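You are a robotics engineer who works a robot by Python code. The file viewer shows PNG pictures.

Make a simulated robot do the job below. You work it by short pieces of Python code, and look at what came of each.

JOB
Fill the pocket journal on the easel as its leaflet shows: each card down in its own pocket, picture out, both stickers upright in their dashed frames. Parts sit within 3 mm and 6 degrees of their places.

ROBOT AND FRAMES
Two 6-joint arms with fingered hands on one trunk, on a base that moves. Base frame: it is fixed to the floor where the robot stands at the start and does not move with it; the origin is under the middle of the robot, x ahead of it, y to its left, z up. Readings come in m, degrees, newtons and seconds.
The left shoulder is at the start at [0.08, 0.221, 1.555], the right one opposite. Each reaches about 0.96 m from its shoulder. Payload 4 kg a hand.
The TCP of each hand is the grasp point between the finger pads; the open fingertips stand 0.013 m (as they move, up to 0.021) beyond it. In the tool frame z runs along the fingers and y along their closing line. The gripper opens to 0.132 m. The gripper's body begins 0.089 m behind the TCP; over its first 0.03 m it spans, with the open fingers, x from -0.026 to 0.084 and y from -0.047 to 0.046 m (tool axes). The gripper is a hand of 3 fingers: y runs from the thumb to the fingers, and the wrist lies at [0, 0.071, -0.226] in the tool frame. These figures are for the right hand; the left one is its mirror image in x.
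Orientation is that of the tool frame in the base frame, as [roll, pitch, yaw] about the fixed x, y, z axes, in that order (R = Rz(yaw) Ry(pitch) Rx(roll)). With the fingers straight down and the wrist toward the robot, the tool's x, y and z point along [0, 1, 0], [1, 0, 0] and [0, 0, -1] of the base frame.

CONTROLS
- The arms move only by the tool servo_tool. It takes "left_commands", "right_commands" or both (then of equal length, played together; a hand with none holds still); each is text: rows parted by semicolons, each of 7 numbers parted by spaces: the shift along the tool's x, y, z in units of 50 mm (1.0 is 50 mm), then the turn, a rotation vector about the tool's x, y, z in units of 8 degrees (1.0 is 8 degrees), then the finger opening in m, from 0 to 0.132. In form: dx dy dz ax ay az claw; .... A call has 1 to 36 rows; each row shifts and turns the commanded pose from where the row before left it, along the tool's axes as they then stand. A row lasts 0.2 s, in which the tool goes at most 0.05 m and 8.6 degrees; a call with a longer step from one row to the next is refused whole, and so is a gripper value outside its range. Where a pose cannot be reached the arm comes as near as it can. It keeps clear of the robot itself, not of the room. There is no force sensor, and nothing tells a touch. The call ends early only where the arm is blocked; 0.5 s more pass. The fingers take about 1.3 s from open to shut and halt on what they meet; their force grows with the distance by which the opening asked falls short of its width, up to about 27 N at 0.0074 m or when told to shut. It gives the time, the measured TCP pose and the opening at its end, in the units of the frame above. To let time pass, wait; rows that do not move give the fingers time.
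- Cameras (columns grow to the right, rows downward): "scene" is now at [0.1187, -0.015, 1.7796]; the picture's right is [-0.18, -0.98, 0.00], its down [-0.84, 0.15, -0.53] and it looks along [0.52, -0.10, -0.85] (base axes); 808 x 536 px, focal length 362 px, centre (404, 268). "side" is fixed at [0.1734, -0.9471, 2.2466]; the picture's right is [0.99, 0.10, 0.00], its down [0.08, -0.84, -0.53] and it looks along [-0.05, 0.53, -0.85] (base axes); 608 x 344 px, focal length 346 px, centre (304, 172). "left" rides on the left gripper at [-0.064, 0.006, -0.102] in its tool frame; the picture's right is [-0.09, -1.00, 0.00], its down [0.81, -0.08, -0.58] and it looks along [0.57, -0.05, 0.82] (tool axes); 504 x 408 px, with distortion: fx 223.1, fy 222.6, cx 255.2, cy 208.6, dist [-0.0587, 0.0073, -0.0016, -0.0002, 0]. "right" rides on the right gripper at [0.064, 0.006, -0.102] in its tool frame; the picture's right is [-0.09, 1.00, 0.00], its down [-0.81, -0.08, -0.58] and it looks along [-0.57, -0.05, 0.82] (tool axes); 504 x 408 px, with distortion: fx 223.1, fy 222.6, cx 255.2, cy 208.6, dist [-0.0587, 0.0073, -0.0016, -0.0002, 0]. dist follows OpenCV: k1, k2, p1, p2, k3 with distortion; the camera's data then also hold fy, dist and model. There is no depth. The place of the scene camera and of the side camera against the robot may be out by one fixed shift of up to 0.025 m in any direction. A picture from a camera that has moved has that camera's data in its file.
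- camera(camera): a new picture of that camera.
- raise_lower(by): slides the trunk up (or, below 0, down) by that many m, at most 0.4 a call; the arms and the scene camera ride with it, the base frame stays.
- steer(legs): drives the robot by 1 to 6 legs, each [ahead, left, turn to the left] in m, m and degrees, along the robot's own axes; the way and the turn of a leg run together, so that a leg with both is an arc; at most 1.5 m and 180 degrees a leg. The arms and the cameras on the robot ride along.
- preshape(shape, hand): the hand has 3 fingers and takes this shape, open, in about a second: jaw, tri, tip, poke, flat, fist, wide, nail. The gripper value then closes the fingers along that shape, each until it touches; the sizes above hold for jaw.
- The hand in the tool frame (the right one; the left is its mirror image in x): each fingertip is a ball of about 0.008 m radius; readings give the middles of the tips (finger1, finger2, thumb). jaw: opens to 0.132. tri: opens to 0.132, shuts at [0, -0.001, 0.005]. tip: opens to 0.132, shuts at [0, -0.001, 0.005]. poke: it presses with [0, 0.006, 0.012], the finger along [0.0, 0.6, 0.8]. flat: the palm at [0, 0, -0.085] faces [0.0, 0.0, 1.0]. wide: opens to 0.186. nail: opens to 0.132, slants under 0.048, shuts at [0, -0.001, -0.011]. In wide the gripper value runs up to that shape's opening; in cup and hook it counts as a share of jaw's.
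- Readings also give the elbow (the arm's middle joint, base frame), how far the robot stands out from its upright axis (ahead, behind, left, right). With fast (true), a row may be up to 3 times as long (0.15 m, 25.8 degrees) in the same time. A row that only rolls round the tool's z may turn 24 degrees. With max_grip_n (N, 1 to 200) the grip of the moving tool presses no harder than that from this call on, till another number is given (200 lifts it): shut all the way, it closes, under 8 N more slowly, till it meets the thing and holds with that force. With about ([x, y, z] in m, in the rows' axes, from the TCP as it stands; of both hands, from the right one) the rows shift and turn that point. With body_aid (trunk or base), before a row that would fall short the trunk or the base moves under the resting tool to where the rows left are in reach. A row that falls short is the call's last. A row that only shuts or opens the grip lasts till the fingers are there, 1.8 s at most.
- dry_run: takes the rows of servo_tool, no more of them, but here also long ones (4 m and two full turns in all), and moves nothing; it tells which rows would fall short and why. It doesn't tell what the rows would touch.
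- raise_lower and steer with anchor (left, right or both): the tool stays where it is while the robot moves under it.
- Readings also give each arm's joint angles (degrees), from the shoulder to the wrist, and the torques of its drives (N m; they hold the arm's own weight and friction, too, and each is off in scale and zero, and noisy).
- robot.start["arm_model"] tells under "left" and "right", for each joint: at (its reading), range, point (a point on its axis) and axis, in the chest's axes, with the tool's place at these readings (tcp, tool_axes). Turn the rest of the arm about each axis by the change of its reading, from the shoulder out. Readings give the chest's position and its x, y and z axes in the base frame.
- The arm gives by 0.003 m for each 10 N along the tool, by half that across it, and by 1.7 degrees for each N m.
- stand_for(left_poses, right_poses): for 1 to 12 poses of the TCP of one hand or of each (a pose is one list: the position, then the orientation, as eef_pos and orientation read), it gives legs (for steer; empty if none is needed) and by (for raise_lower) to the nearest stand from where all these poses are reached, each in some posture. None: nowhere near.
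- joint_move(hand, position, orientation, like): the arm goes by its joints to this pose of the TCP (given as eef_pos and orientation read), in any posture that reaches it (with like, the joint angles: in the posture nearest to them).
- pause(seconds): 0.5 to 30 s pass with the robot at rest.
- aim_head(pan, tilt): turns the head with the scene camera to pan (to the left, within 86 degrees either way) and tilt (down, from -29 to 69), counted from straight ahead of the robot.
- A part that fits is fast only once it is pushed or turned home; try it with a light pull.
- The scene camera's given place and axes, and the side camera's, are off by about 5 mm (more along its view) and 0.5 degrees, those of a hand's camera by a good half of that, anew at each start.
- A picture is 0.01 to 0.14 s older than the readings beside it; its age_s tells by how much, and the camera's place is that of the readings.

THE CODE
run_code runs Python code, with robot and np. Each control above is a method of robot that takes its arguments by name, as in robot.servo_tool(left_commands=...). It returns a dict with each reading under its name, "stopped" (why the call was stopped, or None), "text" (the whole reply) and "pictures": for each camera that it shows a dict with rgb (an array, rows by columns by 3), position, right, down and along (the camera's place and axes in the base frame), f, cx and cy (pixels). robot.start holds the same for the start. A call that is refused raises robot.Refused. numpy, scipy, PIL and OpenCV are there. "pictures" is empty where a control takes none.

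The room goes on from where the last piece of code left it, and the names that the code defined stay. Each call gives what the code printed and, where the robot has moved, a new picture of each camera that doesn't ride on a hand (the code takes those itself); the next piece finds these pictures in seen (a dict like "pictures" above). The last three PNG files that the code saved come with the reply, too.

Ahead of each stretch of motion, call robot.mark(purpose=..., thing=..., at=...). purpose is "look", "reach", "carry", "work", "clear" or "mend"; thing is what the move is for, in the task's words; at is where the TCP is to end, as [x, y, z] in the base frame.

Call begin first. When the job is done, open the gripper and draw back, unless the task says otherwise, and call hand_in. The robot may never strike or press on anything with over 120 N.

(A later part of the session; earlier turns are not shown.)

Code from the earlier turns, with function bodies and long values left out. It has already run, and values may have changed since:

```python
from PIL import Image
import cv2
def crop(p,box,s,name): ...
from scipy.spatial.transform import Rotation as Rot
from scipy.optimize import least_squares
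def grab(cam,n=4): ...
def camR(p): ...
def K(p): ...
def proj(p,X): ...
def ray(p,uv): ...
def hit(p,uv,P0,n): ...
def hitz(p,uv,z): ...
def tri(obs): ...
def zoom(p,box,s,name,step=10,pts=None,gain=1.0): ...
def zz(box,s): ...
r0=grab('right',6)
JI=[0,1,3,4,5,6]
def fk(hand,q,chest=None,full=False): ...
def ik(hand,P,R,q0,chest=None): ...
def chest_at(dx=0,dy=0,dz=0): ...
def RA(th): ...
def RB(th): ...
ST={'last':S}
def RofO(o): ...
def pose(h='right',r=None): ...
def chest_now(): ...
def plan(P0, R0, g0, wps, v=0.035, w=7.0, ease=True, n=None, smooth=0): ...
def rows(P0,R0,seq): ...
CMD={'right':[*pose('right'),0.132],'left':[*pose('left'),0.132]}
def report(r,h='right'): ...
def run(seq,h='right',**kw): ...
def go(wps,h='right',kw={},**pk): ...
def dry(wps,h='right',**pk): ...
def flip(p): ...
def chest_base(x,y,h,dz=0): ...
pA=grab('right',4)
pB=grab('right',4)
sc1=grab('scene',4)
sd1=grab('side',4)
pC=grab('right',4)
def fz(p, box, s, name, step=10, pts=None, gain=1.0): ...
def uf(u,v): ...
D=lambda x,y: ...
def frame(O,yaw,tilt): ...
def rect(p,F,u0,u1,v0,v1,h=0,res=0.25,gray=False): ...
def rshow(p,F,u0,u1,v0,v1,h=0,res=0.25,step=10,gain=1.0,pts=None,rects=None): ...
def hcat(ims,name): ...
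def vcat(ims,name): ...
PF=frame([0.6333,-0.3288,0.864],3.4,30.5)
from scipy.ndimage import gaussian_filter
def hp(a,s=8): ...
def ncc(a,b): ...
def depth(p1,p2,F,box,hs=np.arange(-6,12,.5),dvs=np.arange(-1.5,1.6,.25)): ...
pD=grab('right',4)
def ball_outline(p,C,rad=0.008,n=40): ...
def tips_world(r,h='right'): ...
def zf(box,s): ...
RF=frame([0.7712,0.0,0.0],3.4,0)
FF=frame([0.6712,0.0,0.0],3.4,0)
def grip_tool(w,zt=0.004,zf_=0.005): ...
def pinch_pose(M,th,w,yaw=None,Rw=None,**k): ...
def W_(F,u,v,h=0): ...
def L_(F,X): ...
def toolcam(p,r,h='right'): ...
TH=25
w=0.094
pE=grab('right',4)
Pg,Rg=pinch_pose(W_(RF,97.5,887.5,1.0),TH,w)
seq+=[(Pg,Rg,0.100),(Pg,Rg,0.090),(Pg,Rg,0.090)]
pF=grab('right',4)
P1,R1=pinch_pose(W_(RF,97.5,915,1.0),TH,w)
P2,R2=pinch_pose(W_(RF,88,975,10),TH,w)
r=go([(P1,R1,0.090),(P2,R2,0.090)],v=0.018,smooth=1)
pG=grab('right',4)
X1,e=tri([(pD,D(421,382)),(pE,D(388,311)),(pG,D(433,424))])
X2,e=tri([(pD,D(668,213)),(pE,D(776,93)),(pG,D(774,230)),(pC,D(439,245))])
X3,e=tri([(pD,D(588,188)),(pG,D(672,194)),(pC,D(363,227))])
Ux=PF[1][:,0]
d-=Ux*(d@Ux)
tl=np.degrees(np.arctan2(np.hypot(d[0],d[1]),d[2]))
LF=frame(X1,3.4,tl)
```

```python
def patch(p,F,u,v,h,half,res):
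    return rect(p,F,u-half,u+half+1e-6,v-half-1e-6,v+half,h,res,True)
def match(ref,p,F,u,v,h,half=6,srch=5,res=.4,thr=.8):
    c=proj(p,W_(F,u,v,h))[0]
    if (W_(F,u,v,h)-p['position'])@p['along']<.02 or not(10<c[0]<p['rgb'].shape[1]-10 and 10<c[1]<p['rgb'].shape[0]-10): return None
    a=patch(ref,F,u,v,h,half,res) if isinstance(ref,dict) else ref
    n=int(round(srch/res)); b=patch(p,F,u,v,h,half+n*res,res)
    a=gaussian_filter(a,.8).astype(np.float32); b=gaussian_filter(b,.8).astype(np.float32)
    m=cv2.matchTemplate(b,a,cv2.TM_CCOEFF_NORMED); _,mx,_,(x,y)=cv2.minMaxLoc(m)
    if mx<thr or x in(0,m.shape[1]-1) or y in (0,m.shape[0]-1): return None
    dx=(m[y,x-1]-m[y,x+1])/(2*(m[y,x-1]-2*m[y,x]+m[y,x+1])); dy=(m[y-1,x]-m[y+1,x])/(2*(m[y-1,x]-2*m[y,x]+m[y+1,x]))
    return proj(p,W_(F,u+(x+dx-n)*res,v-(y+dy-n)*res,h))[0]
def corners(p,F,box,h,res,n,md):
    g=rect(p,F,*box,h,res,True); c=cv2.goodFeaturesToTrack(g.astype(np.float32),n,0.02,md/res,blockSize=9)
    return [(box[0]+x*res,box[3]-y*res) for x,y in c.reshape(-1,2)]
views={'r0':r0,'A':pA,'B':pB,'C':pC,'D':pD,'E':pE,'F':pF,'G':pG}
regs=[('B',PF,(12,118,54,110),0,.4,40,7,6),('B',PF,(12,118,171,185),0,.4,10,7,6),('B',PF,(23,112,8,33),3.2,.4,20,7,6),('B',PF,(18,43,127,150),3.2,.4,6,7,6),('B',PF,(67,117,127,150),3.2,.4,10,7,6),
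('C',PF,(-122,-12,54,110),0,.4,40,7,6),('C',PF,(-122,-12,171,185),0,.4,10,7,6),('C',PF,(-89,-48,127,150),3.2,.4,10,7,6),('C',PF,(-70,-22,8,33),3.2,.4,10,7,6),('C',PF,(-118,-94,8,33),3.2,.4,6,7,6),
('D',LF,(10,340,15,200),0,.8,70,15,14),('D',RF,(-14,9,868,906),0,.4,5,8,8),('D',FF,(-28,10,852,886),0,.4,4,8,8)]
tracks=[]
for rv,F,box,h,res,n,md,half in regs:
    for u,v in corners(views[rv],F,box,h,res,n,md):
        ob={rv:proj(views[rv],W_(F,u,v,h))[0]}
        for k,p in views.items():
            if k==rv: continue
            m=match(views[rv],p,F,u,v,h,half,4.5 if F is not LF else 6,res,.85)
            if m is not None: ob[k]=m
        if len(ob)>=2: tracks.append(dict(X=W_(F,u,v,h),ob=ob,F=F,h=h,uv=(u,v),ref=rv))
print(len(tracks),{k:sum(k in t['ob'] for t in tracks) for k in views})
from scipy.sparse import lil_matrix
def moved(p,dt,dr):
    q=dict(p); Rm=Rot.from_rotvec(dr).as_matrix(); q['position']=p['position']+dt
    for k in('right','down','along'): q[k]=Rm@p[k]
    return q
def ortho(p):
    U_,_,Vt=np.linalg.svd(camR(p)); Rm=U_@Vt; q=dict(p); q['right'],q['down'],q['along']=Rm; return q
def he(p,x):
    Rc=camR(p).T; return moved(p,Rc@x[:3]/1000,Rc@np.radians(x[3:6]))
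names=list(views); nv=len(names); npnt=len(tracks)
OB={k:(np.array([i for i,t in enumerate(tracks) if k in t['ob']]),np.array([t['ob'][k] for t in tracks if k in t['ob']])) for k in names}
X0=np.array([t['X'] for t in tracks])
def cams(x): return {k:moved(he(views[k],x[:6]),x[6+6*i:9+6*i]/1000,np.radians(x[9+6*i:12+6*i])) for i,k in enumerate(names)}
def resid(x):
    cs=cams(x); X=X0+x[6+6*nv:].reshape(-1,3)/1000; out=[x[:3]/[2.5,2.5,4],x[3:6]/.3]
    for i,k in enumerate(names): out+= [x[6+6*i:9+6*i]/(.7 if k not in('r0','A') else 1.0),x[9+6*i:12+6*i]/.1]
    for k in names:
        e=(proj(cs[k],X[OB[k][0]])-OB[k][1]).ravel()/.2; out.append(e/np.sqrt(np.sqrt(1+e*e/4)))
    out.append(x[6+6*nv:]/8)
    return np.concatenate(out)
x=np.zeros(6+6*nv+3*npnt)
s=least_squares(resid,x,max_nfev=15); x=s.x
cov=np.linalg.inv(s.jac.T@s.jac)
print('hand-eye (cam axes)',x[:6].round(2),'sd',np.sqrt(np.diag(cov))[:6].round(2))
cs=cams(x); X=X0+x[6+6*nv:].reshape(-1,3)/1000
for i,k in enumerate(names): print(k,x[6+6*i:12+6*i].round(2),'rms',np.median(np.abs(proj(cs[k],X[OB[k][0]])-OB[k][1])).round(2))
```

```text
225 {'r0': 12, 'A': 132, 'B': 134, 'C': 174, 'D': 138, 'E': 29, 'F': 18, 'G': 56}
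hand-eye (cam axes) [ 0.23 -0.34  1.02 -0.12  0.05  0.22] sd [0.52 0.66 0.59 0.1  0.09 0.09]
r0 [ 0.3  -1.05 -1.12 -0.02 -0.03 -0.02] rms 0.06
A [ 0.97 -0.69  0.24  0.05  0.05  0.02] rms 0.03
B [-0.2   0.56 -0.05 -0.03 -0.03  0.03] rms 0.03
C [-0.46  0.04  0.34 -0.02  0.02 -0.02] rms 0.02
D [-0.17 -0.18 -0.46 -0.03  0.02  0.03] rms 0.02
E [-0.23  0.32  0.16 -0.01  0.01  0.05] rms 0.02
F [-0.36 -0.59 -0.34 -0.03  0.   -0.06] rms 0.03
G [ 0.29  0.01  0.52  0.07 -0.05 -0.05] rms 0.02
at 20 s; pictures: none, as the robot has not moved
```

```python
HE=x[:6].copy(); CS=cs; TRX=X
pg=np.array([X[i] for i,t in enumerate(tracks) if t['F'] is PF and t['h']==0]); c0=pg.mean(0); n_=np.linalg.svd(pg-c0)[2][2]; n_*=np.sign(n_[2])
print('page n',n_,'yaw',np.degrees(np.arctan2(-n_[1],-n_[0])),'tilt',np.degrees(np.arcsin(n_[2])),'rms',((pg-c0)@n_).std()*1000,L_(PF,c0))
pk=np.array([X[i] for i,t in enumerate(tracks) if t['F'] is PF and t['h']>0]); print('pocket h',np.median((pk-c0)@n_)*1000)
for i,t in enumerate(tracks):
    if t['F'] is RF or t['F'] is FF: print('RF' if t['F'] is RF else 'FF',L_(t['F'],X[i]).round(1),list(t['ob']))
gp=[(73,871),(94.5,862),(121,886),(114,877),(128,877),(57,887),(113,868),(138,858)]
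GX=[];GO={}
for u,v in gp:
    ob={'E':proj(CS['E'],W_(RF,u,v,0))[0]}
    for k in 'DFG':
        m=match(CS['E'],CS[k],RF,u,v,0,7,6,.3,.8)
        if m is not None: ob[k]=m
    Xg,e=tri([(CS[k],ob[k]) for k in 'DE' if k in ob]); GX.append(Xg); print(L_(RF,Xg).round(1),e,list(ob))
    for k in ob: GO.setdefault(k,[]).append((np.array([u,v]),ob[k]))
def fitcard(p,obs,F):
    def f(y):
        Rm=Rot.from_rotvec(np.radians(y[3:])).as_matrix()
        L=np.array([[a[0]-97.5,a[1]-886,0] for a,b in obs])@Rm.T+y[:3]+[97.5,886,0]
        return (proj(p,F[0]+L@F[1].T/1000)-np.array([b for a,b in obs])).ravel()
    s=least_squares(f,np.zeros(6)); return s.x.round(2),np.abs(s.fun).mean().round(2)
for k in 'DEFG': print(k,fitcard(CS[k],GO[k],RF))
# tool pose from refined camera
CT=np.mean([toolcam(p,p['read'])['position'] for p in (pD,pE,pF,pG)],0); print(CT)
```

```text
page n [-0.863  -0.0544  0.5023] yaw 3.608818135580555 tilt 30.15522645142655 rms 0.2716719507451075 [ 4.4102 95.0854  0.2265]
pocket h 3.0110855361267492
RF [ -2.1 903.7  -0.6] ['D', 'C', 'G']
RF [  1.1 891.   -0.4] ['D', 'C', 'G']
RF [ -3.1 872.4   0. ] ['D', 'C', 'G']
RF [ -7.2 890.4  -0.3] ['D', 'C', 'G']
RF [-10.3 876.6  -0.1] ['D', 'C', 'G']
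FF [-13.  862.7  -0.7] ['D', 'C']
FF [  6.9 884.8   0.5] ['D', 'C']
FF [ -0.3 879.5   0.4] ['D', 'C']
[ 73.1 871.2   0.4] [array([0. , 0.1]), array([-0. , -0.2])] ['E', 'D', 'F', 'G']
[ 94.5 861.5  -0.3] [array([0. , 0.1]), array([-0.1, -0.2])] ['E', 'D', 'F', 'G']
[119.7 891.3   6.4] [array([-0. ,  0.1]), array([ 0.1, -0.2])] ['E', 'D', 'F', 'G']
[113.7 879.    2.1] [array([-0., -0.]), array([0. , 0.1])] ['E', 'D', 'F', 'G']
[129.2 873.1  -4.1] [array([0., 0.]), array([-0., -0.])] ['E', 'D', 'F', 'G']
[ 57.8 888.7   2. ] [array([0., 0.]), array([ 0., -0.])] ['E', 'D', 'G']
[112.8 869.5   1.5] [array([0., 0.]), array([-0.1, -0.1])] ['E', 'D', 'F', 'G']
[137.9 858.2   0.2] [array([-0.,  0.]), array([ 0., -0.])] ['E', 'D', 'F', 'G']
D (array([ 0.47, -0.91, -0.86, -0.28,  0.63, -0.52]), np.float64(0.09))
E (array([0., 0., 0., 0., 0., 0.]), np.float64(0.0))
F (array([-2.2 ,  0.56, -1.58, -1.93,  0.03, -0.03]), np.float64(0.06))
G (array([-1.58, -0.01,  0.15, -0.3 ,  0.31, -0.38]), np.float64(0.06))
[ 0.0644  0.0064 -0.1022]
at 20 s; pictures: none, as the robot has not moved
```

```python
YAW=3.5
PF=frame(c0-PF[1][:,0]*L_(PF,c0)[0]/1000-frame(c0,3.5,30.1)[1][:,1]*L_(PF,c0)[1]/1000,3.5,30.1); print(PF[0])
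def face_R(lam,rho,yaw=None):
    M=frame([0,0,0],YAW if yaw is None else yaw,lam)[1]; U,V,N=M.T; t=np.radians(rho)
    z=-V*np.cos(t)+U*np.sin(t); return np.array([np.cross(N,z),N,z]).T
cn=chest_now()
tg=[('teal',W_(RF,-83,886),0),('green',W_(RF,85,886),0),('orange',W_(FF,126,886),0),('pink',W_(PF,67,95,28),3),('grnP',W_(PF,-107,95,28),3),('yelP',W_(PF,92,215,3),28),('bluP',W_(PF,-68,215,3),28)]
def ik_all(h,P,R,chest):
    sols=[]
    for s5,s6,s7 in[(0,-50,-160),(0,-50,160),(-140,50,-40),(140,50,40),(-60,-50,-100),(60,-50,100)]:
        q,e=ik(h,P,R,[10,5,0,85,s5,s6,s7],chest)
        if e<.5 and not any(np.abs(q-s).max()<2 for s in sols): sols.append(q)
    return sols
for rho in(-30,-15,0,15,30,45):
    print('rho',rho)
    for nm,P,lam in tg: print('   ',nm,[q[JI].round().astype(int).tolist() for q in ik_all('right',P,face_R(lam,rho),cn)])
```

```text
[ 0.6337 -0.3289  0.8638]
rho -30
    teal [[1, 15, 60, -151, 32, 3]]
    green [[22, 15, 60, 45, -45, 156], [22, 15, 60, -135, 45, -24]]
    orange [[31, 0, 79, 45, -54, 152], [31, 0, 79, -135, 54, -28]]
    pink [[62, 21, 66, 46, -82, 137], [62, 21, 66, -134, 82, -43]]
    grnP [[45, 1, 91, 43, -75, 153], [45, 1, 91, -137, 75, -27]]
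    yelP [[51, 51, 30, 27, -85, 154], [51, 51, 30, -153, 85, -26]]
    bluP [[38, 29, 70, -153, 94, -7]]
rho -15
    teal [[-5, 16, 63, 0, -37, -158]]
    green [[16, 12, 68, 21, -42, 170], [15, 12, 68, -159, 42, -10]]
    orange [[22, -3, 87, 25, -48, 163], [22, -3, 87, -155, 48, -17]]
    pink [[57, 13, 80, 36, -76, 137], [57, 13, 80, -144, 76, -43]]
    grnP [[38, -3, 100, 28, -69, 156], [38, -3, 100, -152, 69, -24]]
    yelP [[47, 42, 50, 17, -88, 153], [47, 42, 51, -163, 88, -27]]
    bluP [[33, 27, 76, 15, -95, 169]]
rho 0
    teal [[-12, 19, 59, -22, -43, -145], [-12, 19, 59, 158, 43, 35]]
    green []
    orange []
    pink [[52, 7, 89, 25, -68, 136], [52, 7, 89, -155, 68, -44]]
    grnP [[29, -6, 104, 12, -63, 161]]
    yelP [[42, 35, 63, 6, -88, 150]]
    bluP [[27, 24, 81, 3, -94, 165]]
rho 15
    teal [[-18, 26, 49, -40, -50, -136], [-18, 26, 49, 140, 50, 44]]
    green [[1, 14, 66, -27, -44, -162], [1, 14, 66, 153, 44, 18]]
    orange [[3, -3, 87, -23, -47, -167], [3, -3, 87, 157, 47, 13]]
    pink [[45, 1, 95, 12, -58, 138]]
    grnP [[19, -8, 105, -8, -58, 168]]
    yelP [[37, 30, 71, -5, -84, 146]]
    bluP [[21, 22, 84, -9, -91, 161]]
rho 30
    teal [[-23, 43, 12, -62, -50, -117], [-23, 43, 12, 118, 50, 63]]
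    green [[-6, 18, 57, -48, -49, -149], [-6, 18, 57, 132, 49, 31]]
    orange [[-5, -1, 80, -44, -52, -155], [-5, -1, 80, 136, 52, 25]]
    pink [[38, -3, 96, -5, -47, 144]]
    grnP [[9, -9, 102, 151, 56, -2]]
    yelP [[32, 24, 77, -16, -79, 142], [32, 24, 77, 164, 78, -38]]
    bluP [[15, 19, 85, -22, -87, 158], [15, 19, 85, 158, 87, -22]]
rho 45
    teal []
    green [[-11, 26, 37, -68, -54, -136], [-11, 26, 37, 112, 54, 44]]
    orange [[-12, 4, 68, -62, -59, -146], [-12, 4, 68, 118, 59, 34]]
    pink [[31, -5, 92, -29, -38, 157], [31, -5, 92, 151, 38, -23]]
    grnP [[1, -8, 94, -50, -57, -171], [1, -8, 94, 130, 57, 9]]
    yelP [[28, 19, 80, -27, -70, 140], [28, 19, 80, 153, 70, -40]]
    bluP [[9, 15, 84, -34, -81, 156], [9, 15, 84, 146, 81, -24]]
at 20 s; pictures: none, as the robot has not moved
```

```python
def Rx_(a): return Rot.from_euler('x',a,degrees=True).as_matrix()
def targets(rho):
    return [('teal',W_(RF,-75,886),face_R(0,rho)),('tealUp',W_(RF,-75,980),face_R(0,rho)),('green',W_(RF,97,886),face_R(0,rho)),('orange',W_(FF,126,886),face_R(0,rho)),('yellow',W_(FF,-82,895),face_R(0,rho)),
    ('pink',W_(PF,67,92,20),face_R(-3,rho)),('pinkpre',W_(PF,67,110,50),face_R(-3,rho)),('grnP',W_(PF,-107,92,20),face_R(-3,rho)),('yelP',W_(PF,92,215,3),face_R(22,rho)),('yelPpre',W_(PF,92,235,20),face_R(22,rho)),('bluP',W_(PF,-68,235,3),face_R(22,rho))]
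for bx,by,hd,dz in[(.17,-.28,40,-.1),(.17,-.35,40,-.15),(.15,-.33,40,-.2),(.2,-.36,40,-.12)]:
  ch=chest_base(bx,by,hd,dz)
  for rho in(15,20):
    print(bx,by,hd,dz,'rho',rho)
    for nm,P,R in targets(rho):
        q,e=ik('right',P,R,[10,5,0,85,-40,-60,-140],ch); print('    %-8s'%nm,q[JI].round().astype(int),round(e,1),'elbow',fk('right',q,ch,True)[2][3].round(2))
```

```text
0.17 -0.28 40 -0.1 rho 15
    teal     [ -19   44   34  -43  -69 -118] 0.0 elbow [ 0.52 -0.15  1.21]
    tealUp   [ -19   40   57  -40  -84 -131] 0.0 elbow [ 0.51 -0.17  1.19]
    green    [  -7   16   80  -37  -76 -139] 0.0 elbow [ 0.47 -0.29  1.1 ]
    orange   [ -15    3   97  -39  -83 -136] 0.0 elbow [ 0.41 -0.35  1.08]
    yellow   [ -28   33   56  -42  -83 -118] 0.0 elbow [ 0.46 -0.18  1.16]
    pink     [  24  -25  133  -22  -68 -172] 1.2 elbow [ 0.26 -0.43  1.1 ]
    pinkpre  [  23  -26  139  -22  -72 -172] 2.7 elbow [ 0.25 -0.44  1.1 ]
    grnP     [  -9  -10  122  -39  -87 -146] 0.0 elbow [ 0.35 -0.42  1.08]
    yelP     [  32    8  121  -17 -108 -172] 66.5 elbow [ 0.46 -0.38  1.09]
    yelPpre  [  34   10  124  -14 -114 -172] 70.8 elbow [ 0.48 -0.39  1.09]
    bluP     [  12   17  113  -20 -115 -172] 9.2 elbow [ 0.5  -0.33  1.11]
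0.17 -0.28 40 -0.1 rho 20
    teal     [ -20   55   12  -48  -65 -110] 2.0 elbow [ 0.54 -0.11  1.27]
    tealUp   [ -20   44   50  -43  -84 -130] 0.0 elbow [ 0.52 -0.15  1.21]
    green    [  -9   18   76  -41  -78 -139] 0.0 elbow [ 0.47 -0.28  1.11]
    orange   [ -16    5   94  -42  -86 -136] 0.0 elbow [ 0.41 -0.34  1.08]
    yellow   [ -28   37   47  -44  -84 -118] 0.0 elbow [ 0.47 -0.16  1.18]
    pink     [  20  -24  131  -28  -70 -170] 0.0 elbow [ 0.26 -0.44  1.1 ]
    pinkpre  [  19  -26  137  -28  -74 -171] 0.0 elbow [ 0.25 -0.44  1.1 ]
    grnP     [ -12   -8  119  -43  -90 -147] 0.0 elbow [ 0.36 -0.41  1.08]
    yelP     [  28    6  120  -24 -106 -172] 72.7 elbow [ 0.45 -0.38  1.09]
    yelPpre  [  30    8  124  -22 -111 -172] 78.8 elbow [ 0.46 -0.38  1.09]
    bluP     [  10   17  111  -25 -115 -172] 17.9 elbow [ 0.5  -0.32  1.11]
0.17 -0.35 40 -0.15 rho 15
    teal     [ -22   60   12  -45  -64 -110] 11.4 elbow [ 0.54 -0.16  1.25]
    tealUp   [ -22   56   35  -41  -81 -124] 0.0 elbow [ 0.53 -0.17  1.23]
    green    [ -12   25   75  -38  -82 -138] 0.0 elbow [ 0.49 -0.31  1.08]
    orange   [ -20   13   93  -40  -91 -136] 0.0 elbow [ 0.43 -0.36  1.05]
    yellow   [ -30   48   37  -42  -82 -114] 0.0 elbow [ 0.48 -0.18  1.18]
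    pink     [   9  -17  136  -30  -84 -164] 0.0 elbow [ 0.31 -0.51  1.04]
    pinkpre  [   7  -17  142  -31  -90 -165] 0.0 elbow [ 0.31 -0.51  1.04]
    grnP     [ -17    1  119  -42  -98 -146] 0.0 elbow [ 0.4  -0.43  1.03]
    yelP     [  24   13  124  -16 -115 -172] 50.1 elbow [ 0.49 -0.43  1.05]
    yelPpre  [  24   12  128  -16 -115 -172] 59.7 elbow [ 0.49 -0.44  1.05]
    bluP     [   4   23  112  -25 -115 -171] 27.0 elbow [ 0.52 -0.36  1.07]
0.17 -0.35 40 -0.15 rho 20
    teal     [ -22   60   12  -47  -66 -111] 21.6 elbow [ 0.53 -0.16  1.25]
    tealUp   [ -23   67   12  -45  -76 -118] 1.6 elbow [ 0.54 -0.15  1.29]
    green    [ -13   28   70  -42  -83 -138] 0.0 elbow [ 0.5  -0.3   1.09]
    orange   [ -21   15   89  -43  -93 -137] 0.0 elbow [ 0.44 -0.35  1.05]
    yellow   [ -31   60   12  -45  -77 -107] 0.9 elbow [ 0.49 -0.14  1.25]
    pink     [   5  -16  134  -35  -86 -163] 0.0 elbow [ 0.32 -0.51  1.03]
    pinkpre  [   3  -16  140  -37  -92 -165] 0.0 elbow [ 0.32 -0.51  1.03]
    grnP     [ -18    3  116  -46 -100 -148] 0.0 elbow [ 0.4  -0.42  1.03]
    yelP     [  22   13  123  -22 -115 -172] 58.8 elbow [ 0.49 -0.43  1.05]
    yelPpre  [  22   12  127  -22 -115 -172] 68.0 elbow [ 0.49 -0.43  1.05]
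    bluP     [   1   23  110  -29 -115 -172] 27.3 elbow [ 0.52 -0.35  1.07]
0.15 -0.33 40 -0.2 rho 15
    teal     [ -19   56   29  -42  -75 -121] 0.0 elbow [ 0.52 -0.16  1.18]
    tealUp   [ -19   54   48  -40  -88 -133] 0.0 elbow [ 0.52 -0.17  1.16]
    green    [  -9   26   82  -37  -86 -145] 0.0 elbow [ 0.48 -0.3   1.03]
    orange   [ -16   13  101  -39  -95 -143] 0.0 elbow [ 0.42 -0.34  1.  ]
    yellow   [ -28   43   54  -42  -89 -124] 0.0 elbow [ 0.46 -0.18  1.11]
    pink     [  14  -12  141  -27  -91 -172] 3.0 elbow [ 0.32 -0.46  0.98]
    pinkpre  [  12  -11  146  -29  -96 -172] 8.1 elbow [ 0.32 -0.46  0.98]
    grnP     [ -12    4  125  -41 -102 -155] 0.0 elbow [ 0.39 -0.4   0.98]
    yelP     [  29   17  127  -13 -115 -172] 72.4 elbow [ 0.49 -0.42  1.01]
    yelPpre  [  30   17  131  -12 -115 -172] 83.2 elbow [ 0.49 -0.42  1.01]
    bluP     [   6   25  115  -26 -115 -172] 48.2 elbow [ 0.52 -0.34  1.03]
0.15 -0.33 40 -0.2 rho 20
    teal     [ -20   64   12  -46  -71 -117] 5.6 elbow [ 0.53 -0.14  1.22]
    tealUp   [ -20   59   38  -43  -87 -132] 0.0 elbow [ 0.52 -0.15  1.19]
    green    [ -11   28   78  -40  -88 -145] 0.0 elbow [ 0.49 -0.29  1.04]
    orange   [ -18   15   97  -43  -97 -145] 0.0 elbow [ 0.43 -0.33  1.  ]
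    yellow   [ -28   48   45  -44  -90 -123] 0.0 elbow [ 0.46 -0.16  1.13]
    pink     [  11  -11  139  -33  -91 -172] 3.4 elbow [ 0.32 -0.46  0.98]
    pinkpre  [   8  -11  144  -36  -96 -172] 9.7 elbow [ 0.32 -0.47  0.98]
    grnP     [ -14    5  122  -45 -103 -157] 0.0 elbow [ 0.4  -0.39  0.98]
    yelP     [  27   17  126  -19 -115 -172] 81.3 elbow [ 0.49 -0.41  1.01]
    yelPpre  [  27   17  130  -18 -115 -172] 91.7 elbow [ 0.49 -0.41  1.01]
    bluP     [   5   26  113  -30 -115 -172] 51.7 elbow [ 0.52 -0.33  1.03]
0.2 -0.36 40 -0.12 rho 15
    teal     [ -24   58   12  -46  -63 -105] 16.8 elbow [ 0.55 -0.17  1.27]
    tealUp   [ -24   56   31  -42  -80 -119] 0.0 elbow [ 0.55 -0.18  1.26]
    green    [ -15   23   73  -40  -81 -132] 0.0 elbow [ 0.51 -0.33  1.11]
    orange   [ -24   11   90  -41  -90 -130] 0.0 elbow [ 0.45 -0.38  1.07]
    yellow   [ -33   52   24  -44  -77 -105] 0.0 elbow [ 0.5  -0.17  1.23]
    pink     [   3  -22  135  -33  -81 -155] 0.0 elbow [ 0.32 -0.54  1.07]
    pinkpre  [   0  -23  140  -34  -87 -156] 0.0 elbow [ 0.32 -0.55  1.07]
    grnP     [ -22   -2  117  -43  -97 -140] 0.0 elbow [ 0.42 -0.45  1.06]
    yelP     [  21    8  125  -18 -115 -172] 37.1 elbow [ 0.49 -0.45  1.07]
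    yelPpre  [  21    7  130  -19 -115 -172] 45.5 elbow [ 0.48 -0.45  1.07]
    bluP     [   1   18  113  -24 -115 -167] 20.0 elbow [ 0.52 -0.38  1.09]
0.2 -0.36 40 -0.12 rho 20
    teal     [ -25   57   12  -48  -64 -107] 27.2 elbow [ 0.55 -0.17  1.26]
    tealUp   [ -25   65   12  -45  -75 -114] 4.8 elbow [ 0.55 -0.15  1.31]
    green    [ -17   26   68  -43  -83 -133] 0.0 elbow [ 0.51 -0.31  1.11]
    orange   [ -25   14   86  -44  -92 -131] 0.0 elbow [ 0.46 -0.36  1.08]
    yellow   [ -33   58   12  -46  -75 -103] 8.8 elbow [ 0.5  -0.15  1.27]
    pink     [  -1  -21  132  -39  -84 -155] 0.0 elbow [ 0.33 -0.54  1.07]
    pinkpre  [  -4  -21  138  -40  -90 -156] 0.0 elbow [ 0.33 -0.55  1.07]
    grnP     [ -23    0  113  -47 -100 -141] 0.0 elbow [ 0.42 -0.44  1.06]
    yelP     [  18    8  124  -24 -115 -172] 45.3 elbow [ 0.49 -0.44  1.07]
    yelPpre  [  18    7  128  -24 -115 -172] 53.4 elbow [ 0.48 -0.44  1.07]
    bluP     [  -2   19  111  -29 -115 -170] 20.7 elbow [ 0.52 -0.37  1.09]
at 20 s; pictures: none, as the robot has not moved
```

```python
for bx,by,hd,dz in[(.15,-.40,0,0),(.15,-.32,0,0),(.12,-.32,0,-.05),(.1,-.30,-10,0)]:
  ch=chest_base(bx,by,hd,dz)
  for rho in(15,22):
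    print(bx,by,hd,dz,'rho',rho)
    for nm,P,R in targets(rho):
        q,e=ik('left',P,R,[10,5,0,85,-140,60,-20],ch); print('    %-8s'%nm,q[JI].round().astype(int),round(e,1),'elbow',fk('left',q,ch,True)[2][3].round(2))
print('stool',[hitz(sd1,uv,z).round(2) for uv,z in[((140,298),.45),((240,335),.45),((140,298),.75),((240,335),.75)]])
print('cradle rack',[hitz(sc1,uv,z).round(3) for uv,z in[((382,298),.825),((383,262),.825),((373,251),.92),((373,251),.90)]])
zoom(sc1,(280,240,520,370),5,'a.png')
```

```text
0.15 -0.4 0 0 rho 15
    teal     [  34   38   27 -134   44  -53] 0.0 elbow [ 0.45 -0.03  1.28]
    tealUp   [  34   29   60 -146   62  -34] 0.0 elbow [ 0.41 -0.06  1.24]
    green    [  16   20   57 -151   43  -23] 0.0 elbow [ 0.39 -0.13  1.22]
    orange   [  16    2   81 -154   48  -19] 0.0 elbow [ 0.28 -0.16  1.18]
    yellow   [  41   17   63 -140   59  -46] 0.0 elbow [ 0.34 -0.08  1.21]
    pink     [ -16    0   91 -164   45   14] 42.0 elbow [ 0.27 -0.19  1.18]
    pinkpre  [ -16   -2   99 -164   50   15] 45.2 elbow [ 0.25 -0.18  1.18]
    grnP     [   3   -6  101 -164   51    0] 4.2 elbow [ 0.23 -0.18  1.18]
    yelP     [ -14   29   71 -164   78   24] 31.5 elbow [ 0.44 -0.23  1.24]
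    yelPpre  [ -14   29   76 -164   83   25] 32.1 elbow [ 0.44 -0.23  1.24]
    bluP     [   1   24   82 -164   87   12] 16.6 elbow [ 0.42 -0.18  1.23]
0.15 -0.4 0 0 rho 22
    teal     [  36   45   12 -123   43  -63] 6.7 elbow [ 0.47 -0.01  1.32]
    tealUp   [  36   32   53 -139   63  -36] 0.0 elbow [ 0.42 -0.04  1.26]
    green    [  19   22   52 -140   45  -29] 0.0 elbow [ 0.4  -0.12  1.22]
    orange   [  20    4   78 -144   51  -24] 0.0 elbow [ 0.29 -0.16  1.18]
    yellow   [  43   21   56 -135   62  -49] 0.0 elbow [ 0.35 -0.06  1.22]
    pink     [ -16   -1   92 -164   43   17] 25.5 elbow [ 0.26 -0.19  1.18]
    pinkpre  [ -16   -3   99 -164   48   18] 28.8 elbow [ 0.25 -0.18  1.18]
    grnP     [   6   -6   99 -156   51   -3] 0.0 elbow [ 0.23 -0.18  1.18]
    yelP     [ -14   27   74 -164   77   28] 16.5 elbow [ 0.43 -0.23  1.24]
    yelPpre  [ -14   26   79 -164   81   29] 17.3 elbow [ 0.43 -0.23  1.24]
    bluP     [   1   23   84 -164   86   16] 0.4 elbow [ 0.41 -0.18  1.23]
0.15 -0.32 0 0 rho 15
    teal     [  26   25   49 -143   46  -37] 0.0 elbow [ 0.41 -0.01  1.23]
    tealUp   [  26   21   72 -151   61  -24] 0.0 elbow [ 0.38 -0.02  1.22]
    green    [   7   17   62 -159   40   -9] 0.0 elbow [ 0.38 -0.08  1.21]
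    orange   [   4    0   83 -163   44   -3] 0.0 elbow [ 0.27 -0.1   1.18]
    yellow   [  33    9   74 -144   57  -37] 0.0 elbow [ 0.31 -0.05  1.19]
    pink     [ -23    6   84 -164   43   19] 57.4 elbow [ 0.3  -0.13  1.19]
    pinkpre  [ -24    3   92 -164   48   21] 61.2 elbow [ 0.29 -0.12  1.18]
    grnP     [  -6   -6   99 -164   48    7] 22.2 elbow [ 0.23 -0.1   1.18]
    yelP     [ -21   35   61 -164   73   29] 38.0 elbow [ 0.46 -0.19  1.27]
    yelPpre  [ -21   34   66 -164   78   30] 39.1 elbow [ 0.46 -0.19  1.26]
    bluP     [  -7   26   80 -164   85   19] 24.3 elbow [ 0.43 -0.12  1.23]
0.15 -0.32 0 0 rho 22
    teal     [  29   29   41 -134   48  -42] 0.0 elbow [0.42 0.01 1.25]
    tealUp   [  29   23   67 -143   63  -26] 0.0 elbow [ 0.39 -0.01  1.23]
    green    [  10   18   59 -147   41  -16] 0.0 elbow [ 0.38 -0.07  1.21]
    orange   [   8    1   81 -151   45  -10] 0.0 elbow [ 0.27 -0.09  1.18]
    yellow   [  36   12   69 -138   60  -39] 0.0 elbow [ 0.32 -0.03  1.19]
    pink     [ -23    4   85 -164   40   22] 41.4 elbow [ 0.29 -0.13  1.18]
    pinkpre  [ -24    2   92 -164   45   24] 45.4 elbow [ 0.28 -0.12  1.18]
    grnP     [  -6   -6   99 -164   47   10] 5.2 elbow [ 0.23 -0.1   1.18]
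    yelP     [ -21   32   65 -164   72   33] 24.1 elbow [ 0.45 -0.18  1.26]
    yelPpre  [ -21   31   70 -164   77   34] 25.1 elbow [ 0.44 -0.18  1.25]
    bluP     [  -6   24   82 -164   83   22] 8.6 elbow [ 0.42 -0.12  1.23]
0.12 -0.32 0 -0.05 rho 15
    teal     [  25   28   54 -147   51  -30] 0.0 elbow [ 0.39 -0.01  1.19]
    tealUp   [  25   26   73 -153   66  -20] 0.0 elbow [ 0.38 -0.02  1.18]
    green    [   6   20   65 -162   47   -5] 0.0 elbow [ 0.37 -0.08  1.17]
    orange   [   4    4   88 -164   52   -1] 1.8 elbow [ 0.26 -0.09  1.13]
    yellow   [  31   12   79 -148   62  -30] 0.0 elbow [ 0.3  -0.04  1.15]
    pink     [ -22   10   87 -164   50   20] 58.1 elbow [ 0.3  -0.14  1.14]
    pinkpre  [ -22    8   94 -164   56   21] 61.5 elbow [ 0.28 -0.13  1.14]
    grnP     [  -5   -1  102 -164   56    8] 24.4 elbow [ 0.23 -0.1   1.13]
    yelP     [ -20   41   59 -164   78   29] 37.8 elbow [ 0.46 -0.19  1.24]
    yelPpre  [ -20   40   64 -164   82   30] 38.6 elbow [ 0.46 -0.19  1.24]
    bluP     [  -7   32   77 -164   89   20] 24.1 elbow [ 0.43 -0.13  1.21]
0.12 -0.32 0 -0.05 rho 22
    teal     [  27   31   47 -139   53  -34] 0.0 elbow [0.4 0.  1.2]
    tealUp   [  27   28   68 -145   67  -21] 0.0 elbow [ 0.39 -0.    1.19]
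    green    [   9   21   63 -151   47  -10] 0.0 elbow [ 0.37 -0.07  1.17]
    orange   [   7    4   86 -155   52   -5] 0.0 elbow [ 0.26 -0.09  1.13]
    yellow   [  34   14   75 -141   65  -32] 0.0 elbow [ 0.31 -0.03  1.15]
    pink     [ -22    8   88 -164   48   23] 42.1 elbow [ 0.29 -0.13  1.14]
    pinkpre  [ -22    6   95 -164   53   24] 45.7 elbow [ 0.27 -0.13  1.14]
    grnP     [  -5   -1  102 -164   55   12] 7.5 elbow [ 0.23 -0.1   1.13]
    yelP     [ -20   38   64 -164   76   33] 23.8 elbow [ 0.44 -0.19  1.23]
    yelPpre  [ -20   37   68 -164   81   34] 24.6 elbow [ 0.44 -0.19  1.23]
    bluP     [  -6   31   80 -164   88   23] 8.5 elbow [ 0.42 -0.12  1.2 ]
0.1 -0.3 -10 0 rho 15
    teal     [  35   28   45 -143   44  -37] 0.0 elbow [ 0.41 -0.01  1.24]
    tealUp   [  35   23   69 -151   60  -24] 0.0 elbow [ 0.38 -0.02  1.22]
    green    [  16   20   58 -159   39   -9] 0.0 elbow [ 0.38 -0.08  1.21]
    orange   [  14    2   81 -163   44   -3] 0.0 elbow [ 0.27 -0.09  1.18]
    yellow   [  42   10   72 -145   56  -36] 0.0 elbow [ 0.31 -0.04  1.19]
    pink     [ -13    8   81 -164   42   19] 56.7 elbow [ 0.3  -0.13  1.19]
    pinkpre  [ -13    5   89 -164   48   20] 60.5 elbow [ 0.28 -0.12  1.18]
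    grnP     [   4   -4   97 -164   48    7] 22.5 elbow [ 0.23 -0.1   1.18]
    yelP     [ -11   37   56 -164   72   28] 37.4 elbow [ 0.46 -0.19  1.28]
    yelPpre  [ -11   36   62 -164   76   30] 38.6 elbow [ 0.45 -0.19  1.28]
    bluP     [   3   28   76 -164   83   18] 24.3 elbow [ 0.43 -0.12  1.24]
0.1 -0.3 -10 0 rho 22
    teal     [  38   32   36 -133   46  -44] 0.0 elbow [0.42 0.01 1.26]
    tealUp   [  38   25   64 -143   62  -26] 0.0 elbow [ 0.39 -0.01  1.23]
    green    [  19   21   55 -147   40  -17] 0.0 elbow [ 0.38 -0.07  1.22]
    orange   [  17    3   79 -152   44  -10] 0.0 elbow [ 0.27 -0.09  1.18]
    yellow   [  45   13   67 -138   59  -39] 0.0 elbow [ 0.32 -0.03  1.2 ]
    pink     [ -13    6   82 -164   40   22] 40.7 elbow [ 0.29 -0.13  1.19]
    pinkpre  [ -13    4   90 -164   45   24] 44.7 elbow [ 0.28 -0.12  1.18]
    grnP     [   4   -4   97 -164   47   11] 5.5 elbow [ 0.23 -0.1   1.18]
    yelP     [ -11   34   61 -164   70   32] 23.5 elbow [ 0.44 -0.18  1.27]
    yelPpre  [ -11   34   66 -164   75   34] 24.7 elbow [ 0.44 -0.18  1.26]
    bluP     [   3   26   78 -164   82   22] 8.6 elbow [ 0.42 -0.12  1.23]
stool [array([-0.68, -0.64,  0.45]), array([-0.15, -0.76,  0.45]), array([-0.54, -0.69,  0.75]), array([-0.1 , -0.79,  0.75])]
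cradle rack [array([0.726, 0.169, 0.825]), array([0.852, 0.18 , 0.825]), array([0.827, 0.201, 0.92 ]), array([0.84 , 0.204, 0.9  ])]
at 20 s; pictures: a.png
```

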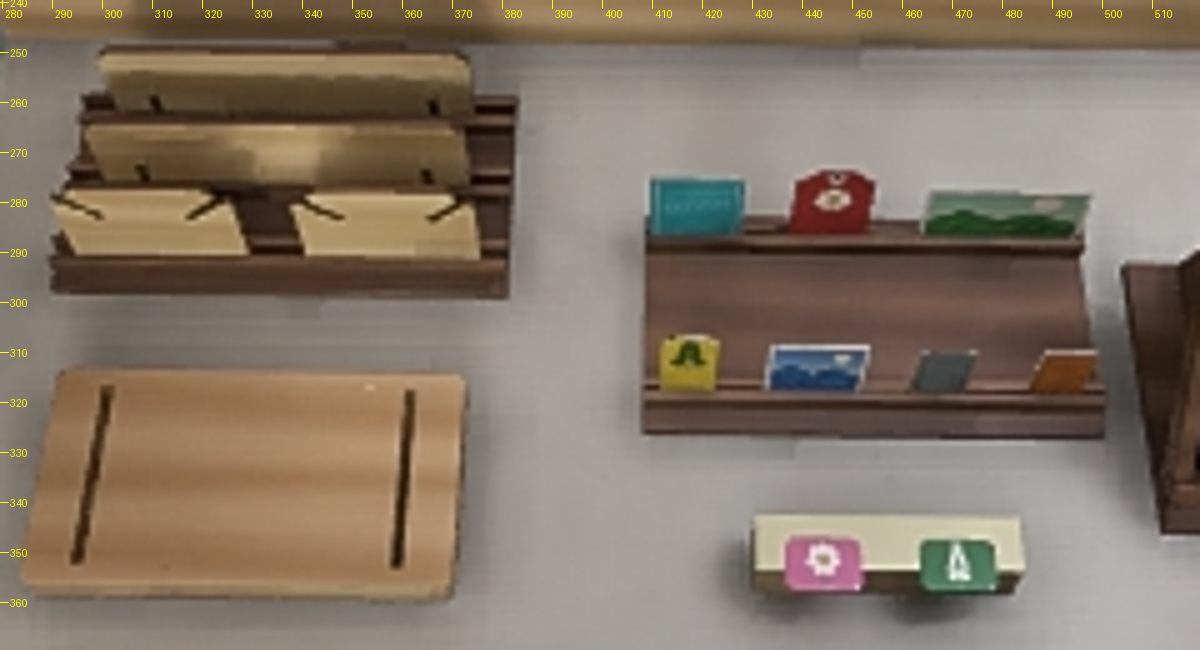

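```python
jobs={'green':[(W_(RF,97,884),0),(W_(RF,97,980),0),(W_(PF,67,92,20),-3),(W_(PF,67,112,45),-3)],
'blue':[(W_(FF,-10,884),0),(W_(PF,-47,92,20),-3),(W_(PF,-47,112,45),-3)],
'orange':[(W_(FF,126,882),0),(W_(PF,-107,92,20),-3),(W_(PF,-107,112,45),-3)],
'teal':[(W_(RF,-75,892),0),(W_(RF,-75,990),0),(W_(PF,92,215,3),20),(W_(PF,92,240,25),20)],
'yellow':[(W_(FF,-82,890),0),(W_(PF,30,215,3),20),(W_(PF,30,240,25),20)],
'red':[(W_(RF,-3,900),0),(W_(PF,-68,215,3),20),(W_(PF,-68,250,25),20)]}
for bx,by,dz in[(.2,-.42,-.05),(.2,-.47,-.08),(.15,-.45,-.12),(.22,-.50,-.1)]:
    ch=chest_base(bx,by,0,dz); print(bx,by,dz)
    for nm,L in jobs.items():
        out=[]
        for rho in(10,15,20,25,30,35):
            res=[ik('left',P,face_R(l,rho),[10,15,0,75,-140,60,-20],ch) for P,l in L]
            if max(e for q,e in res)<.5: Q=np.array([q for q,e in res]); out.append((rho,int(Q[:,4].min()),int(Q[:,3].min()),int(Q[:,5].max())))
        print('   ',nm,out)
```

```text
0.2 -0.42 -0.05
    green [(35, -163, 65, 72)]
    blue [(25, -159, 79, 72), (30, -152, 74, 74), (35, -144, 70, 76)]
    orange [(20, -157, 94, 64), (25, -151, 92, 65), (30, -144, 89, 66), (35, -138, 85, 67)]
    teal [(35, -160, 29, 87)]
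    yellow [(30, -161, 63, 92), (35, -157, 57, 90)]
    red [(25, -160, 64, 99), (30, -155, 60, 98), (35, -151, 54, 96)]
0.2 -0.47 -0.08
    green [(30, -163, 69, 77), (35, -156, 65, 78)]
    blue [(20, -160, 81, 75), (25, -153, 77, 77), (30, -146, 72, 79), (35, -140, 67, 81)]
    orange [(15, -158, 98, 72), (20, -152, 96, 73), (25, -146, 93, 74), (30, -140, 90, 75), (35, -135, 86, 76)]
    teal [(30, -161, 32, 96)]
    yellow [(25, -162, 64, 101), (30, -158, 58, 99), (35, -154, 51, 97)]
    red [(20, -162, 67, 106), (25, -157, 62, 105), (30, -153, 57, 104), (35, -149, 50, 102)]
0.15 -0.45 -0.12
    green [(35, -160, 64, 77)]
    blue [(25, -158, 79, 77), (30, -151, 75, 78), (35, -145, 70, 80)]
    orange [(15, -163, 98, 77), (20, -157, 96, 77), (25, -151, 94, 77), (30, -145, 91, 77), (35, -139, 88, 77)]
    teal [(30, -162, 34, 97), (35, -158, 12, 95)]
    yellow [(25, -163, 68, 102), (30, -159, 62, 100), (35, -155, 56, 98)]
    red [(20, -163, 66, 107), (25, -159, 61, 106), (30, -154, 56, 104), (35, -150, 50, 102)]
0.22 -0.5 -0.1
    green [(30, -159, 73, 82), (35, -152, 69, 83)]
    blue [(15, -162, 86, 78), (20, -155, 82, 80), (25, -149, 78, 82), (30, -143, 73, 84), (35, -137, 68, 85)]
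    orange [(10, -161, 104, 76), (15, -154, 102, 78), (20, -148, 99, 79), (25, -143, 96, 81), (30, -137, 93, 82), (35, -132, 89, 83)]
    teal [(30, -160, 35, 101)]
    yellow [(25, -160, 64, 106), (30, -156, 58, 104), (35, -152, 51, 102)]
    red [(20, -160, 69, 111), (25, -156, 65, 110), (30, -151, 59, 109), (35, -147, 53, 107)]
at 20 s; pictures: none, as the robot has not moved
```

```python
cn=chest_now()
for dz in (0,-.06,-.12):
    ch=(cn[0]+[0,0,dz],cn[1]); print(dz)
    for nm,L in jobs.items():
        out=[]
        for rho in(20,25,30,35,40,45):
            res=[ik('right',P,face_R(l,rho),[10,15,0,75,140,60,20],ch) for P,l in L]
            if max(e for q,e in res)<.5: Q=np.array([q for q,e in res]); out.append((rho,int(Q[:,4].max()),int(Q[:,3].min()),int(Q[:,5].max())))
        print('   ',nm,out)
```

```text
0
    green [(40, 162, 46, 62), (45, 152, 38, 63)]
    blue [(30, 158, 67, 63), (35, 150, 62, 65), (40, 141, 56, 67), (45, 132, 49, 69)]
    orange [(25, 157, 82, 52), (30, 149, 79, 52), (35, 141, 75, 53), (40, 134, 71, 55), (45, 127, 67, 58)]
    teal []
    yellow [(30, 163, 58, 81), (35, 159, 51, 79), (40, 155, 42, 76), (45, 151, 30, 73)]
    red [(25, 163, 55, 89), (30, 158, 50, 87), (35, 154, 43, 85), (40, 150, 33, 83)]
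-0.06
    green [(45, 157, 59, 69)]
    blue [(30, 161, 81, 70), (35, 153, 77, 72), (40, 146, 72, 74), (45, 138, 67, 76)]
    orange [(25, 159, 94, 62), (30, 152, 91, 61), (35, 145, 88, 61), (40, 138, 85, 62), (45, 131, 81, 63)]
    teal [(35, 163, 45, 84), (40, 160, 36, 81), (45, 156, 18, 79)]
    yellow [(35, 160, 67, 88), (40, 156, 62, 85), (45, 152, 55, 82)]
    red [(25, 163, 70, 97), (30, 158, 66, 95), (35, 154, 61, 93), (40, 150, 56, 91), (45, 146, 49, 89)]
-0.12
    green [(45, 160, 73, 75)]
    blue [(30, 163, 91, 77), (35, 156, 88, 79), (40, 149, 84, 80), (45, 142, 80, 81)]
    orange [(25, 161, 104, 72), (30, 154, 102, 71), (35, 147, 99, 70), (40, 141, 96, 69), (45, 135, 93, 69)]
    teal [(35, 163, 61, 93), (40, 160, 55, 90), (45, 156, 48, 86)]
    yellow [(30, 163, 83, 99), (35, 160, 79, 96), (40, 156, 74, 93), (45, 152, 69, 90)]
    red [(25, 163, 80, 106), (30, 158, 77, 104), (35, 154, 73, 101), (40, 150, 69, 99), (45, 146, 64, 96)]
at 20 s; pictures: none, as the robot has not moved
```

```python
def face_pose(M,lam,rho,yaw=None,zt=0.0045):
    R=face_R(lam,rho,yaw); return np.array(M)-R@np.array([0,0,zt]),R
cn=chest_now()
Pq=np.array([0.585,-0.04,1.0]); Rq=RA(3)
qa,e=ik('right',Pq,Rq,ST['last']['right_joint angles'],cn); print(qa.round(),e)
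for Mend in [W_(RF,60,1030,110),W_(RF,80,1000,50)]:
    Pe,Re=face_pose(Mend,0,43)
    qb,e=ik('right',Pe,Re,[0,15,0,70,120,55,40],cn); print(Pe,qb.round(),e)
    for t in np.linspace(0,1,9):
        p,R,pts=fk('right',qa+(qb-qa)*t,cn,True); print('  ',p.round(3),'cam',(p+R@[.07,0,-.1]).round(2),'wrist',pts[5].round(2))
```

```text
[ -14.   -4.    0.  108.  -40. -115.  -75.] 5.646029263906318
[ 0.6648 -0.0634  1.0333] [-20.   2.   0.  97. 127.  79.  16.] 1.9424641207433157e-13
   [ 0.586 -0.041  0.998] cam [ 0.51 -0.04  1.09] wrist [0.57 0.03 1.22]
   [0.648 0.081 1.002] cam [0.55 0.03 1.06] wrist [0.57 0.03 1.22]
   [0.685 0.194 1.076] cam [0.58 0.13 1.08] wrist [0.57 0.04 1.22]
   [0.715 0.238 1.193] cam [0.61 0.19 1.16] wrist [0.58 0.05 1.21]
   [0.751 0.194 1.293] cam [0.64 0.2  1.25] wrist [0.58 0.06 1.21]
   [0.787 0.092 1.318] cam [0.68 0.14 1.31] wrist [0.58 0.06 1.21]
   [ 0.798 -0.012  1.254] cam [0.71 0.06 1.3 ] wrist [0.58 0.07 1.2 ]
   [ 0.758 -0.068  1.138] cam [ 0.71 -0.02  1.24] wrist [0.58 0.08 1.2 ]
   [ 0.665 -0.063  1.033] cam [ 0.66 -0.05  1.15] wrist [0.58 0.09 1.2 ]
[ 0.7258 -0.0798  1.0033] [-14.   9.   0.  83. 128.  71.  17.] 1.6271595851448123e-12
   [ 0.586 -0.041  0.998] cam [ 0.51 -0.04  1.09] wrist [0.57 0.03 1.22]
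   [0.65  0.075 0.995] cam [0.56 0.03 1.06] wrist [0.58 0.03 1.22]
   [0.696 0.184 1.056] cam [0.59 0.12 1.07] wrist [0.59 0.04 1.21]
   [0.74  0.229 1.159] cam [0.63 0.19 1.13] wrist [0.6  0.04 1.2 ]
   [0.79  0.191 1.25 ] cam [0.67 0.19 1.22] wrist [0.61 0.05 1.19]
   [0.835 0.093 1.275] cam [0.72 0.14 1.27] wrist [0.62 0.05 1.19]
   [ 0.85  -0.013  1.217] cam [0.76 0.05 1.27] wrist [0.63 0.06 1.18]
   [ 0.814 -0.078  1.107] cam [ 0.77 -0.03  1.21] wrist [0.64 0.06 1.17]
   [ 0.726 -0.08   1.003] cam [ 0.72 -0.06  1.12] wrist [0.65 0.07 1.17]
at 20 s; pictures: none, as the robot has not moved
```

```python
robot.mark(purpose='mend',thing='green landscape card',at=[0.70,-0.04,1.10])
r=go([(np.array([0.70,-0.04,1.10]),RA(35),0.026)],kw=dict(max_grip_n=8))
Pe,Re=face_pose(W_(RF,65,1095,60),0,43)
qb,e=ik('right',Pe,Re,[0,15,0,70,120,55,40],chest_now()); print(Pe,qb.round(),e)
def eul(R): return Rot.from_matrix(R).as_euler('xyz',degrees=True).tolist()
robot.mark(purpose='mend',thing='green landscape card',at=Pe.tolist())
try:
    r=robot.joint_move(hand='right',position=Pe.tolist(),orientation=eul(Re),like=qb.tolist()); ST['last']=r
    CMD['right']=[Pe,Re,0.026]; report(r); print(r['right_fingertips'])
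except robot.Refused as ex: print('refused',ex)
pH=grab('right',4); pH['read']=ST['last']
Image.fromarray(pH['rgb']).resize((1260,1020),Image.BICUBIC).save('a.png')
```

```text
t 21.3 stopped None right P [ 0.6985 -0.0379  1.1002] err mm [-1.5  2.1  0.2] rot err [-0.33  0.1   0.17] grip 0.0307 q [-14.7, -2.0, 0.0, 116.3, -52.6, -101.3, -64.8] chest [0.1307, 0.0518, 1.5556]
[ 0.715  -0.0654  1.0983] [-16.  10.   0.  98. 130.  82.   6.] 5.975663509509755e-13
t 26.1 stopped None right P [ 0.7155 -0.0633  1.0982] err mm [ 0.5  2.1 -0.1] rot err [-0.3  -0.09 -0.03] grip 0.0256 q [-16.6, 9.3, 0.0, 99.3, 129.5, 82.6, 6.2] chest [0.1311, 0.0522, 1.5556]
[[0.0119, 0.0207, 0.0065], [-0.0119, 0.0201, 0.0059], [0.0, -0.0217, 0.0047]]
at 26 s; pictures: scene, side, a.png
```

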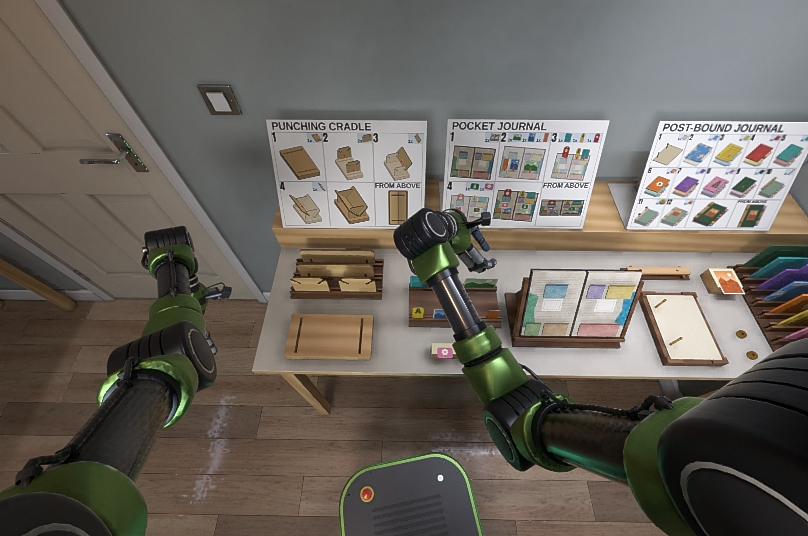

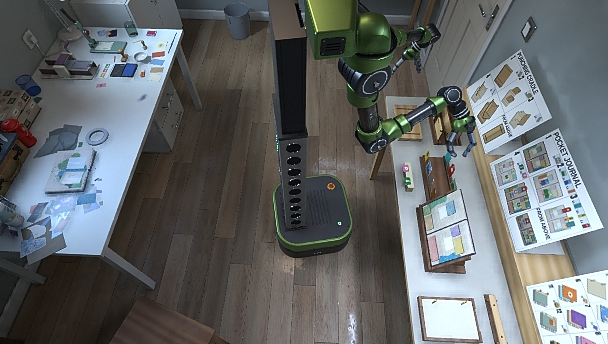

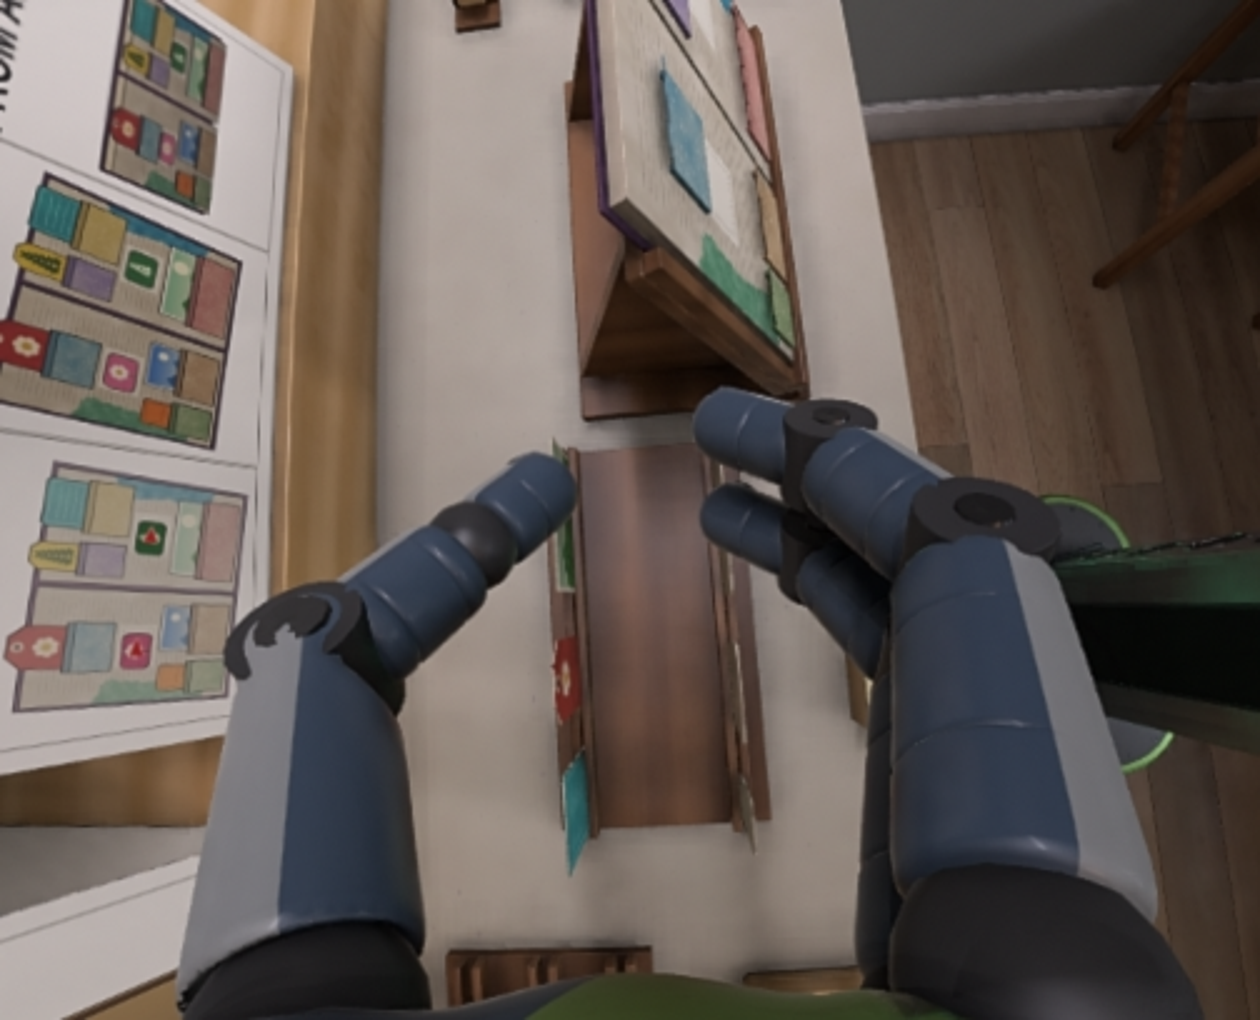

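```python
def cal(p): return he(p,HE)
tH=toolcam(cal(pH),pH['read'])
E_=lambda x,y:(x/2.5-.5,y/2.5-.5)
for nm,uv,xx in[('knuckle c',E_(293,625),.010),('knuckle outer',E_(225,655),.010),('DIP',E_(470,535),.004),('DIP outer',E_(440,512),.000),('nail',E_(525,454),0),('prox outer',E_(205,850),0),('f1 knuckle',E_(985,512),.022),('f1 kn outer',E_(1060,530),.022),('f1 DIP',E_(830,415),.021),('f1 dorsal tip',E_(722,388),.015)]:
    print(nm,(hit(tH,uv,[xx,0,0],[1,0,0])*1000).round(1))
RHO=43
Pa,Ra=face_pose(W_(RF,88,975,8),0,RHO); Pb,Rb=face_pose(W_(RF,95.8,918,-0.3),0,RHO)
robot.mark(purpose='reach',thing='green landscape card',at=Pb.tolist())
r=go([(Pa,Ra,0.022),(Pb,Rb,0.020)],smooth=1); print(r['right_fingertips'])
pI=cal(grab('right',4)); pI['read']=r
print([L_(RF,t).round(1) for t in tips_world(r)])
o=proj(pI,[W_(RF,u,v,0) for u in(48.8,142.8) for v in(893,842)])
zoom(pI,(150,80,360,330),4.5,'a.png',pts=o,gain=1.2)
```

```text
knuckle c [ 10.  -48.2 -43.8]
knuckle outer [ 10.  -55.9 -49.1]
DIP [  4.  -29.7 -15.7]
DIP outer [  0.  -41.5  -0.3]
nail [  0.  -26.4  23.5]
prox outer [  0.  -50.4 -71.6]
f1 knuckle [ 22.   46.7 -45.6]
f1 kn outer [ 22.   53.3 -50.3]
f1 DIP [ 21.   36.9 -13.1]
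f1 dorsal tip [15.  22.3 17.6]
t 28.2 stopped None right P [ 0.7749 -0.0913  0.9206] err mm [-2.1  1.3 -0.7] rot err [ 0.1   0.01 -0.  ] grip 0.0208 q [-9.9, 18.5, 0.0, 56.6, 121.1, 57.3, 30.9] chest [0.1312, 0.0521, 1.5556]
[[0.0122, 0.0178, 0.0046], [-0.0118, 0.0182, 0.0051], [0.0, -0.019, 0.0032]]
[array([103.5, 925.5,  19.5]), array([ 86.2, 908.8,  19.9]), array([ 93.5, 918.3, -17.3])]
at 28 s; pictures: scene, side, a.png
```

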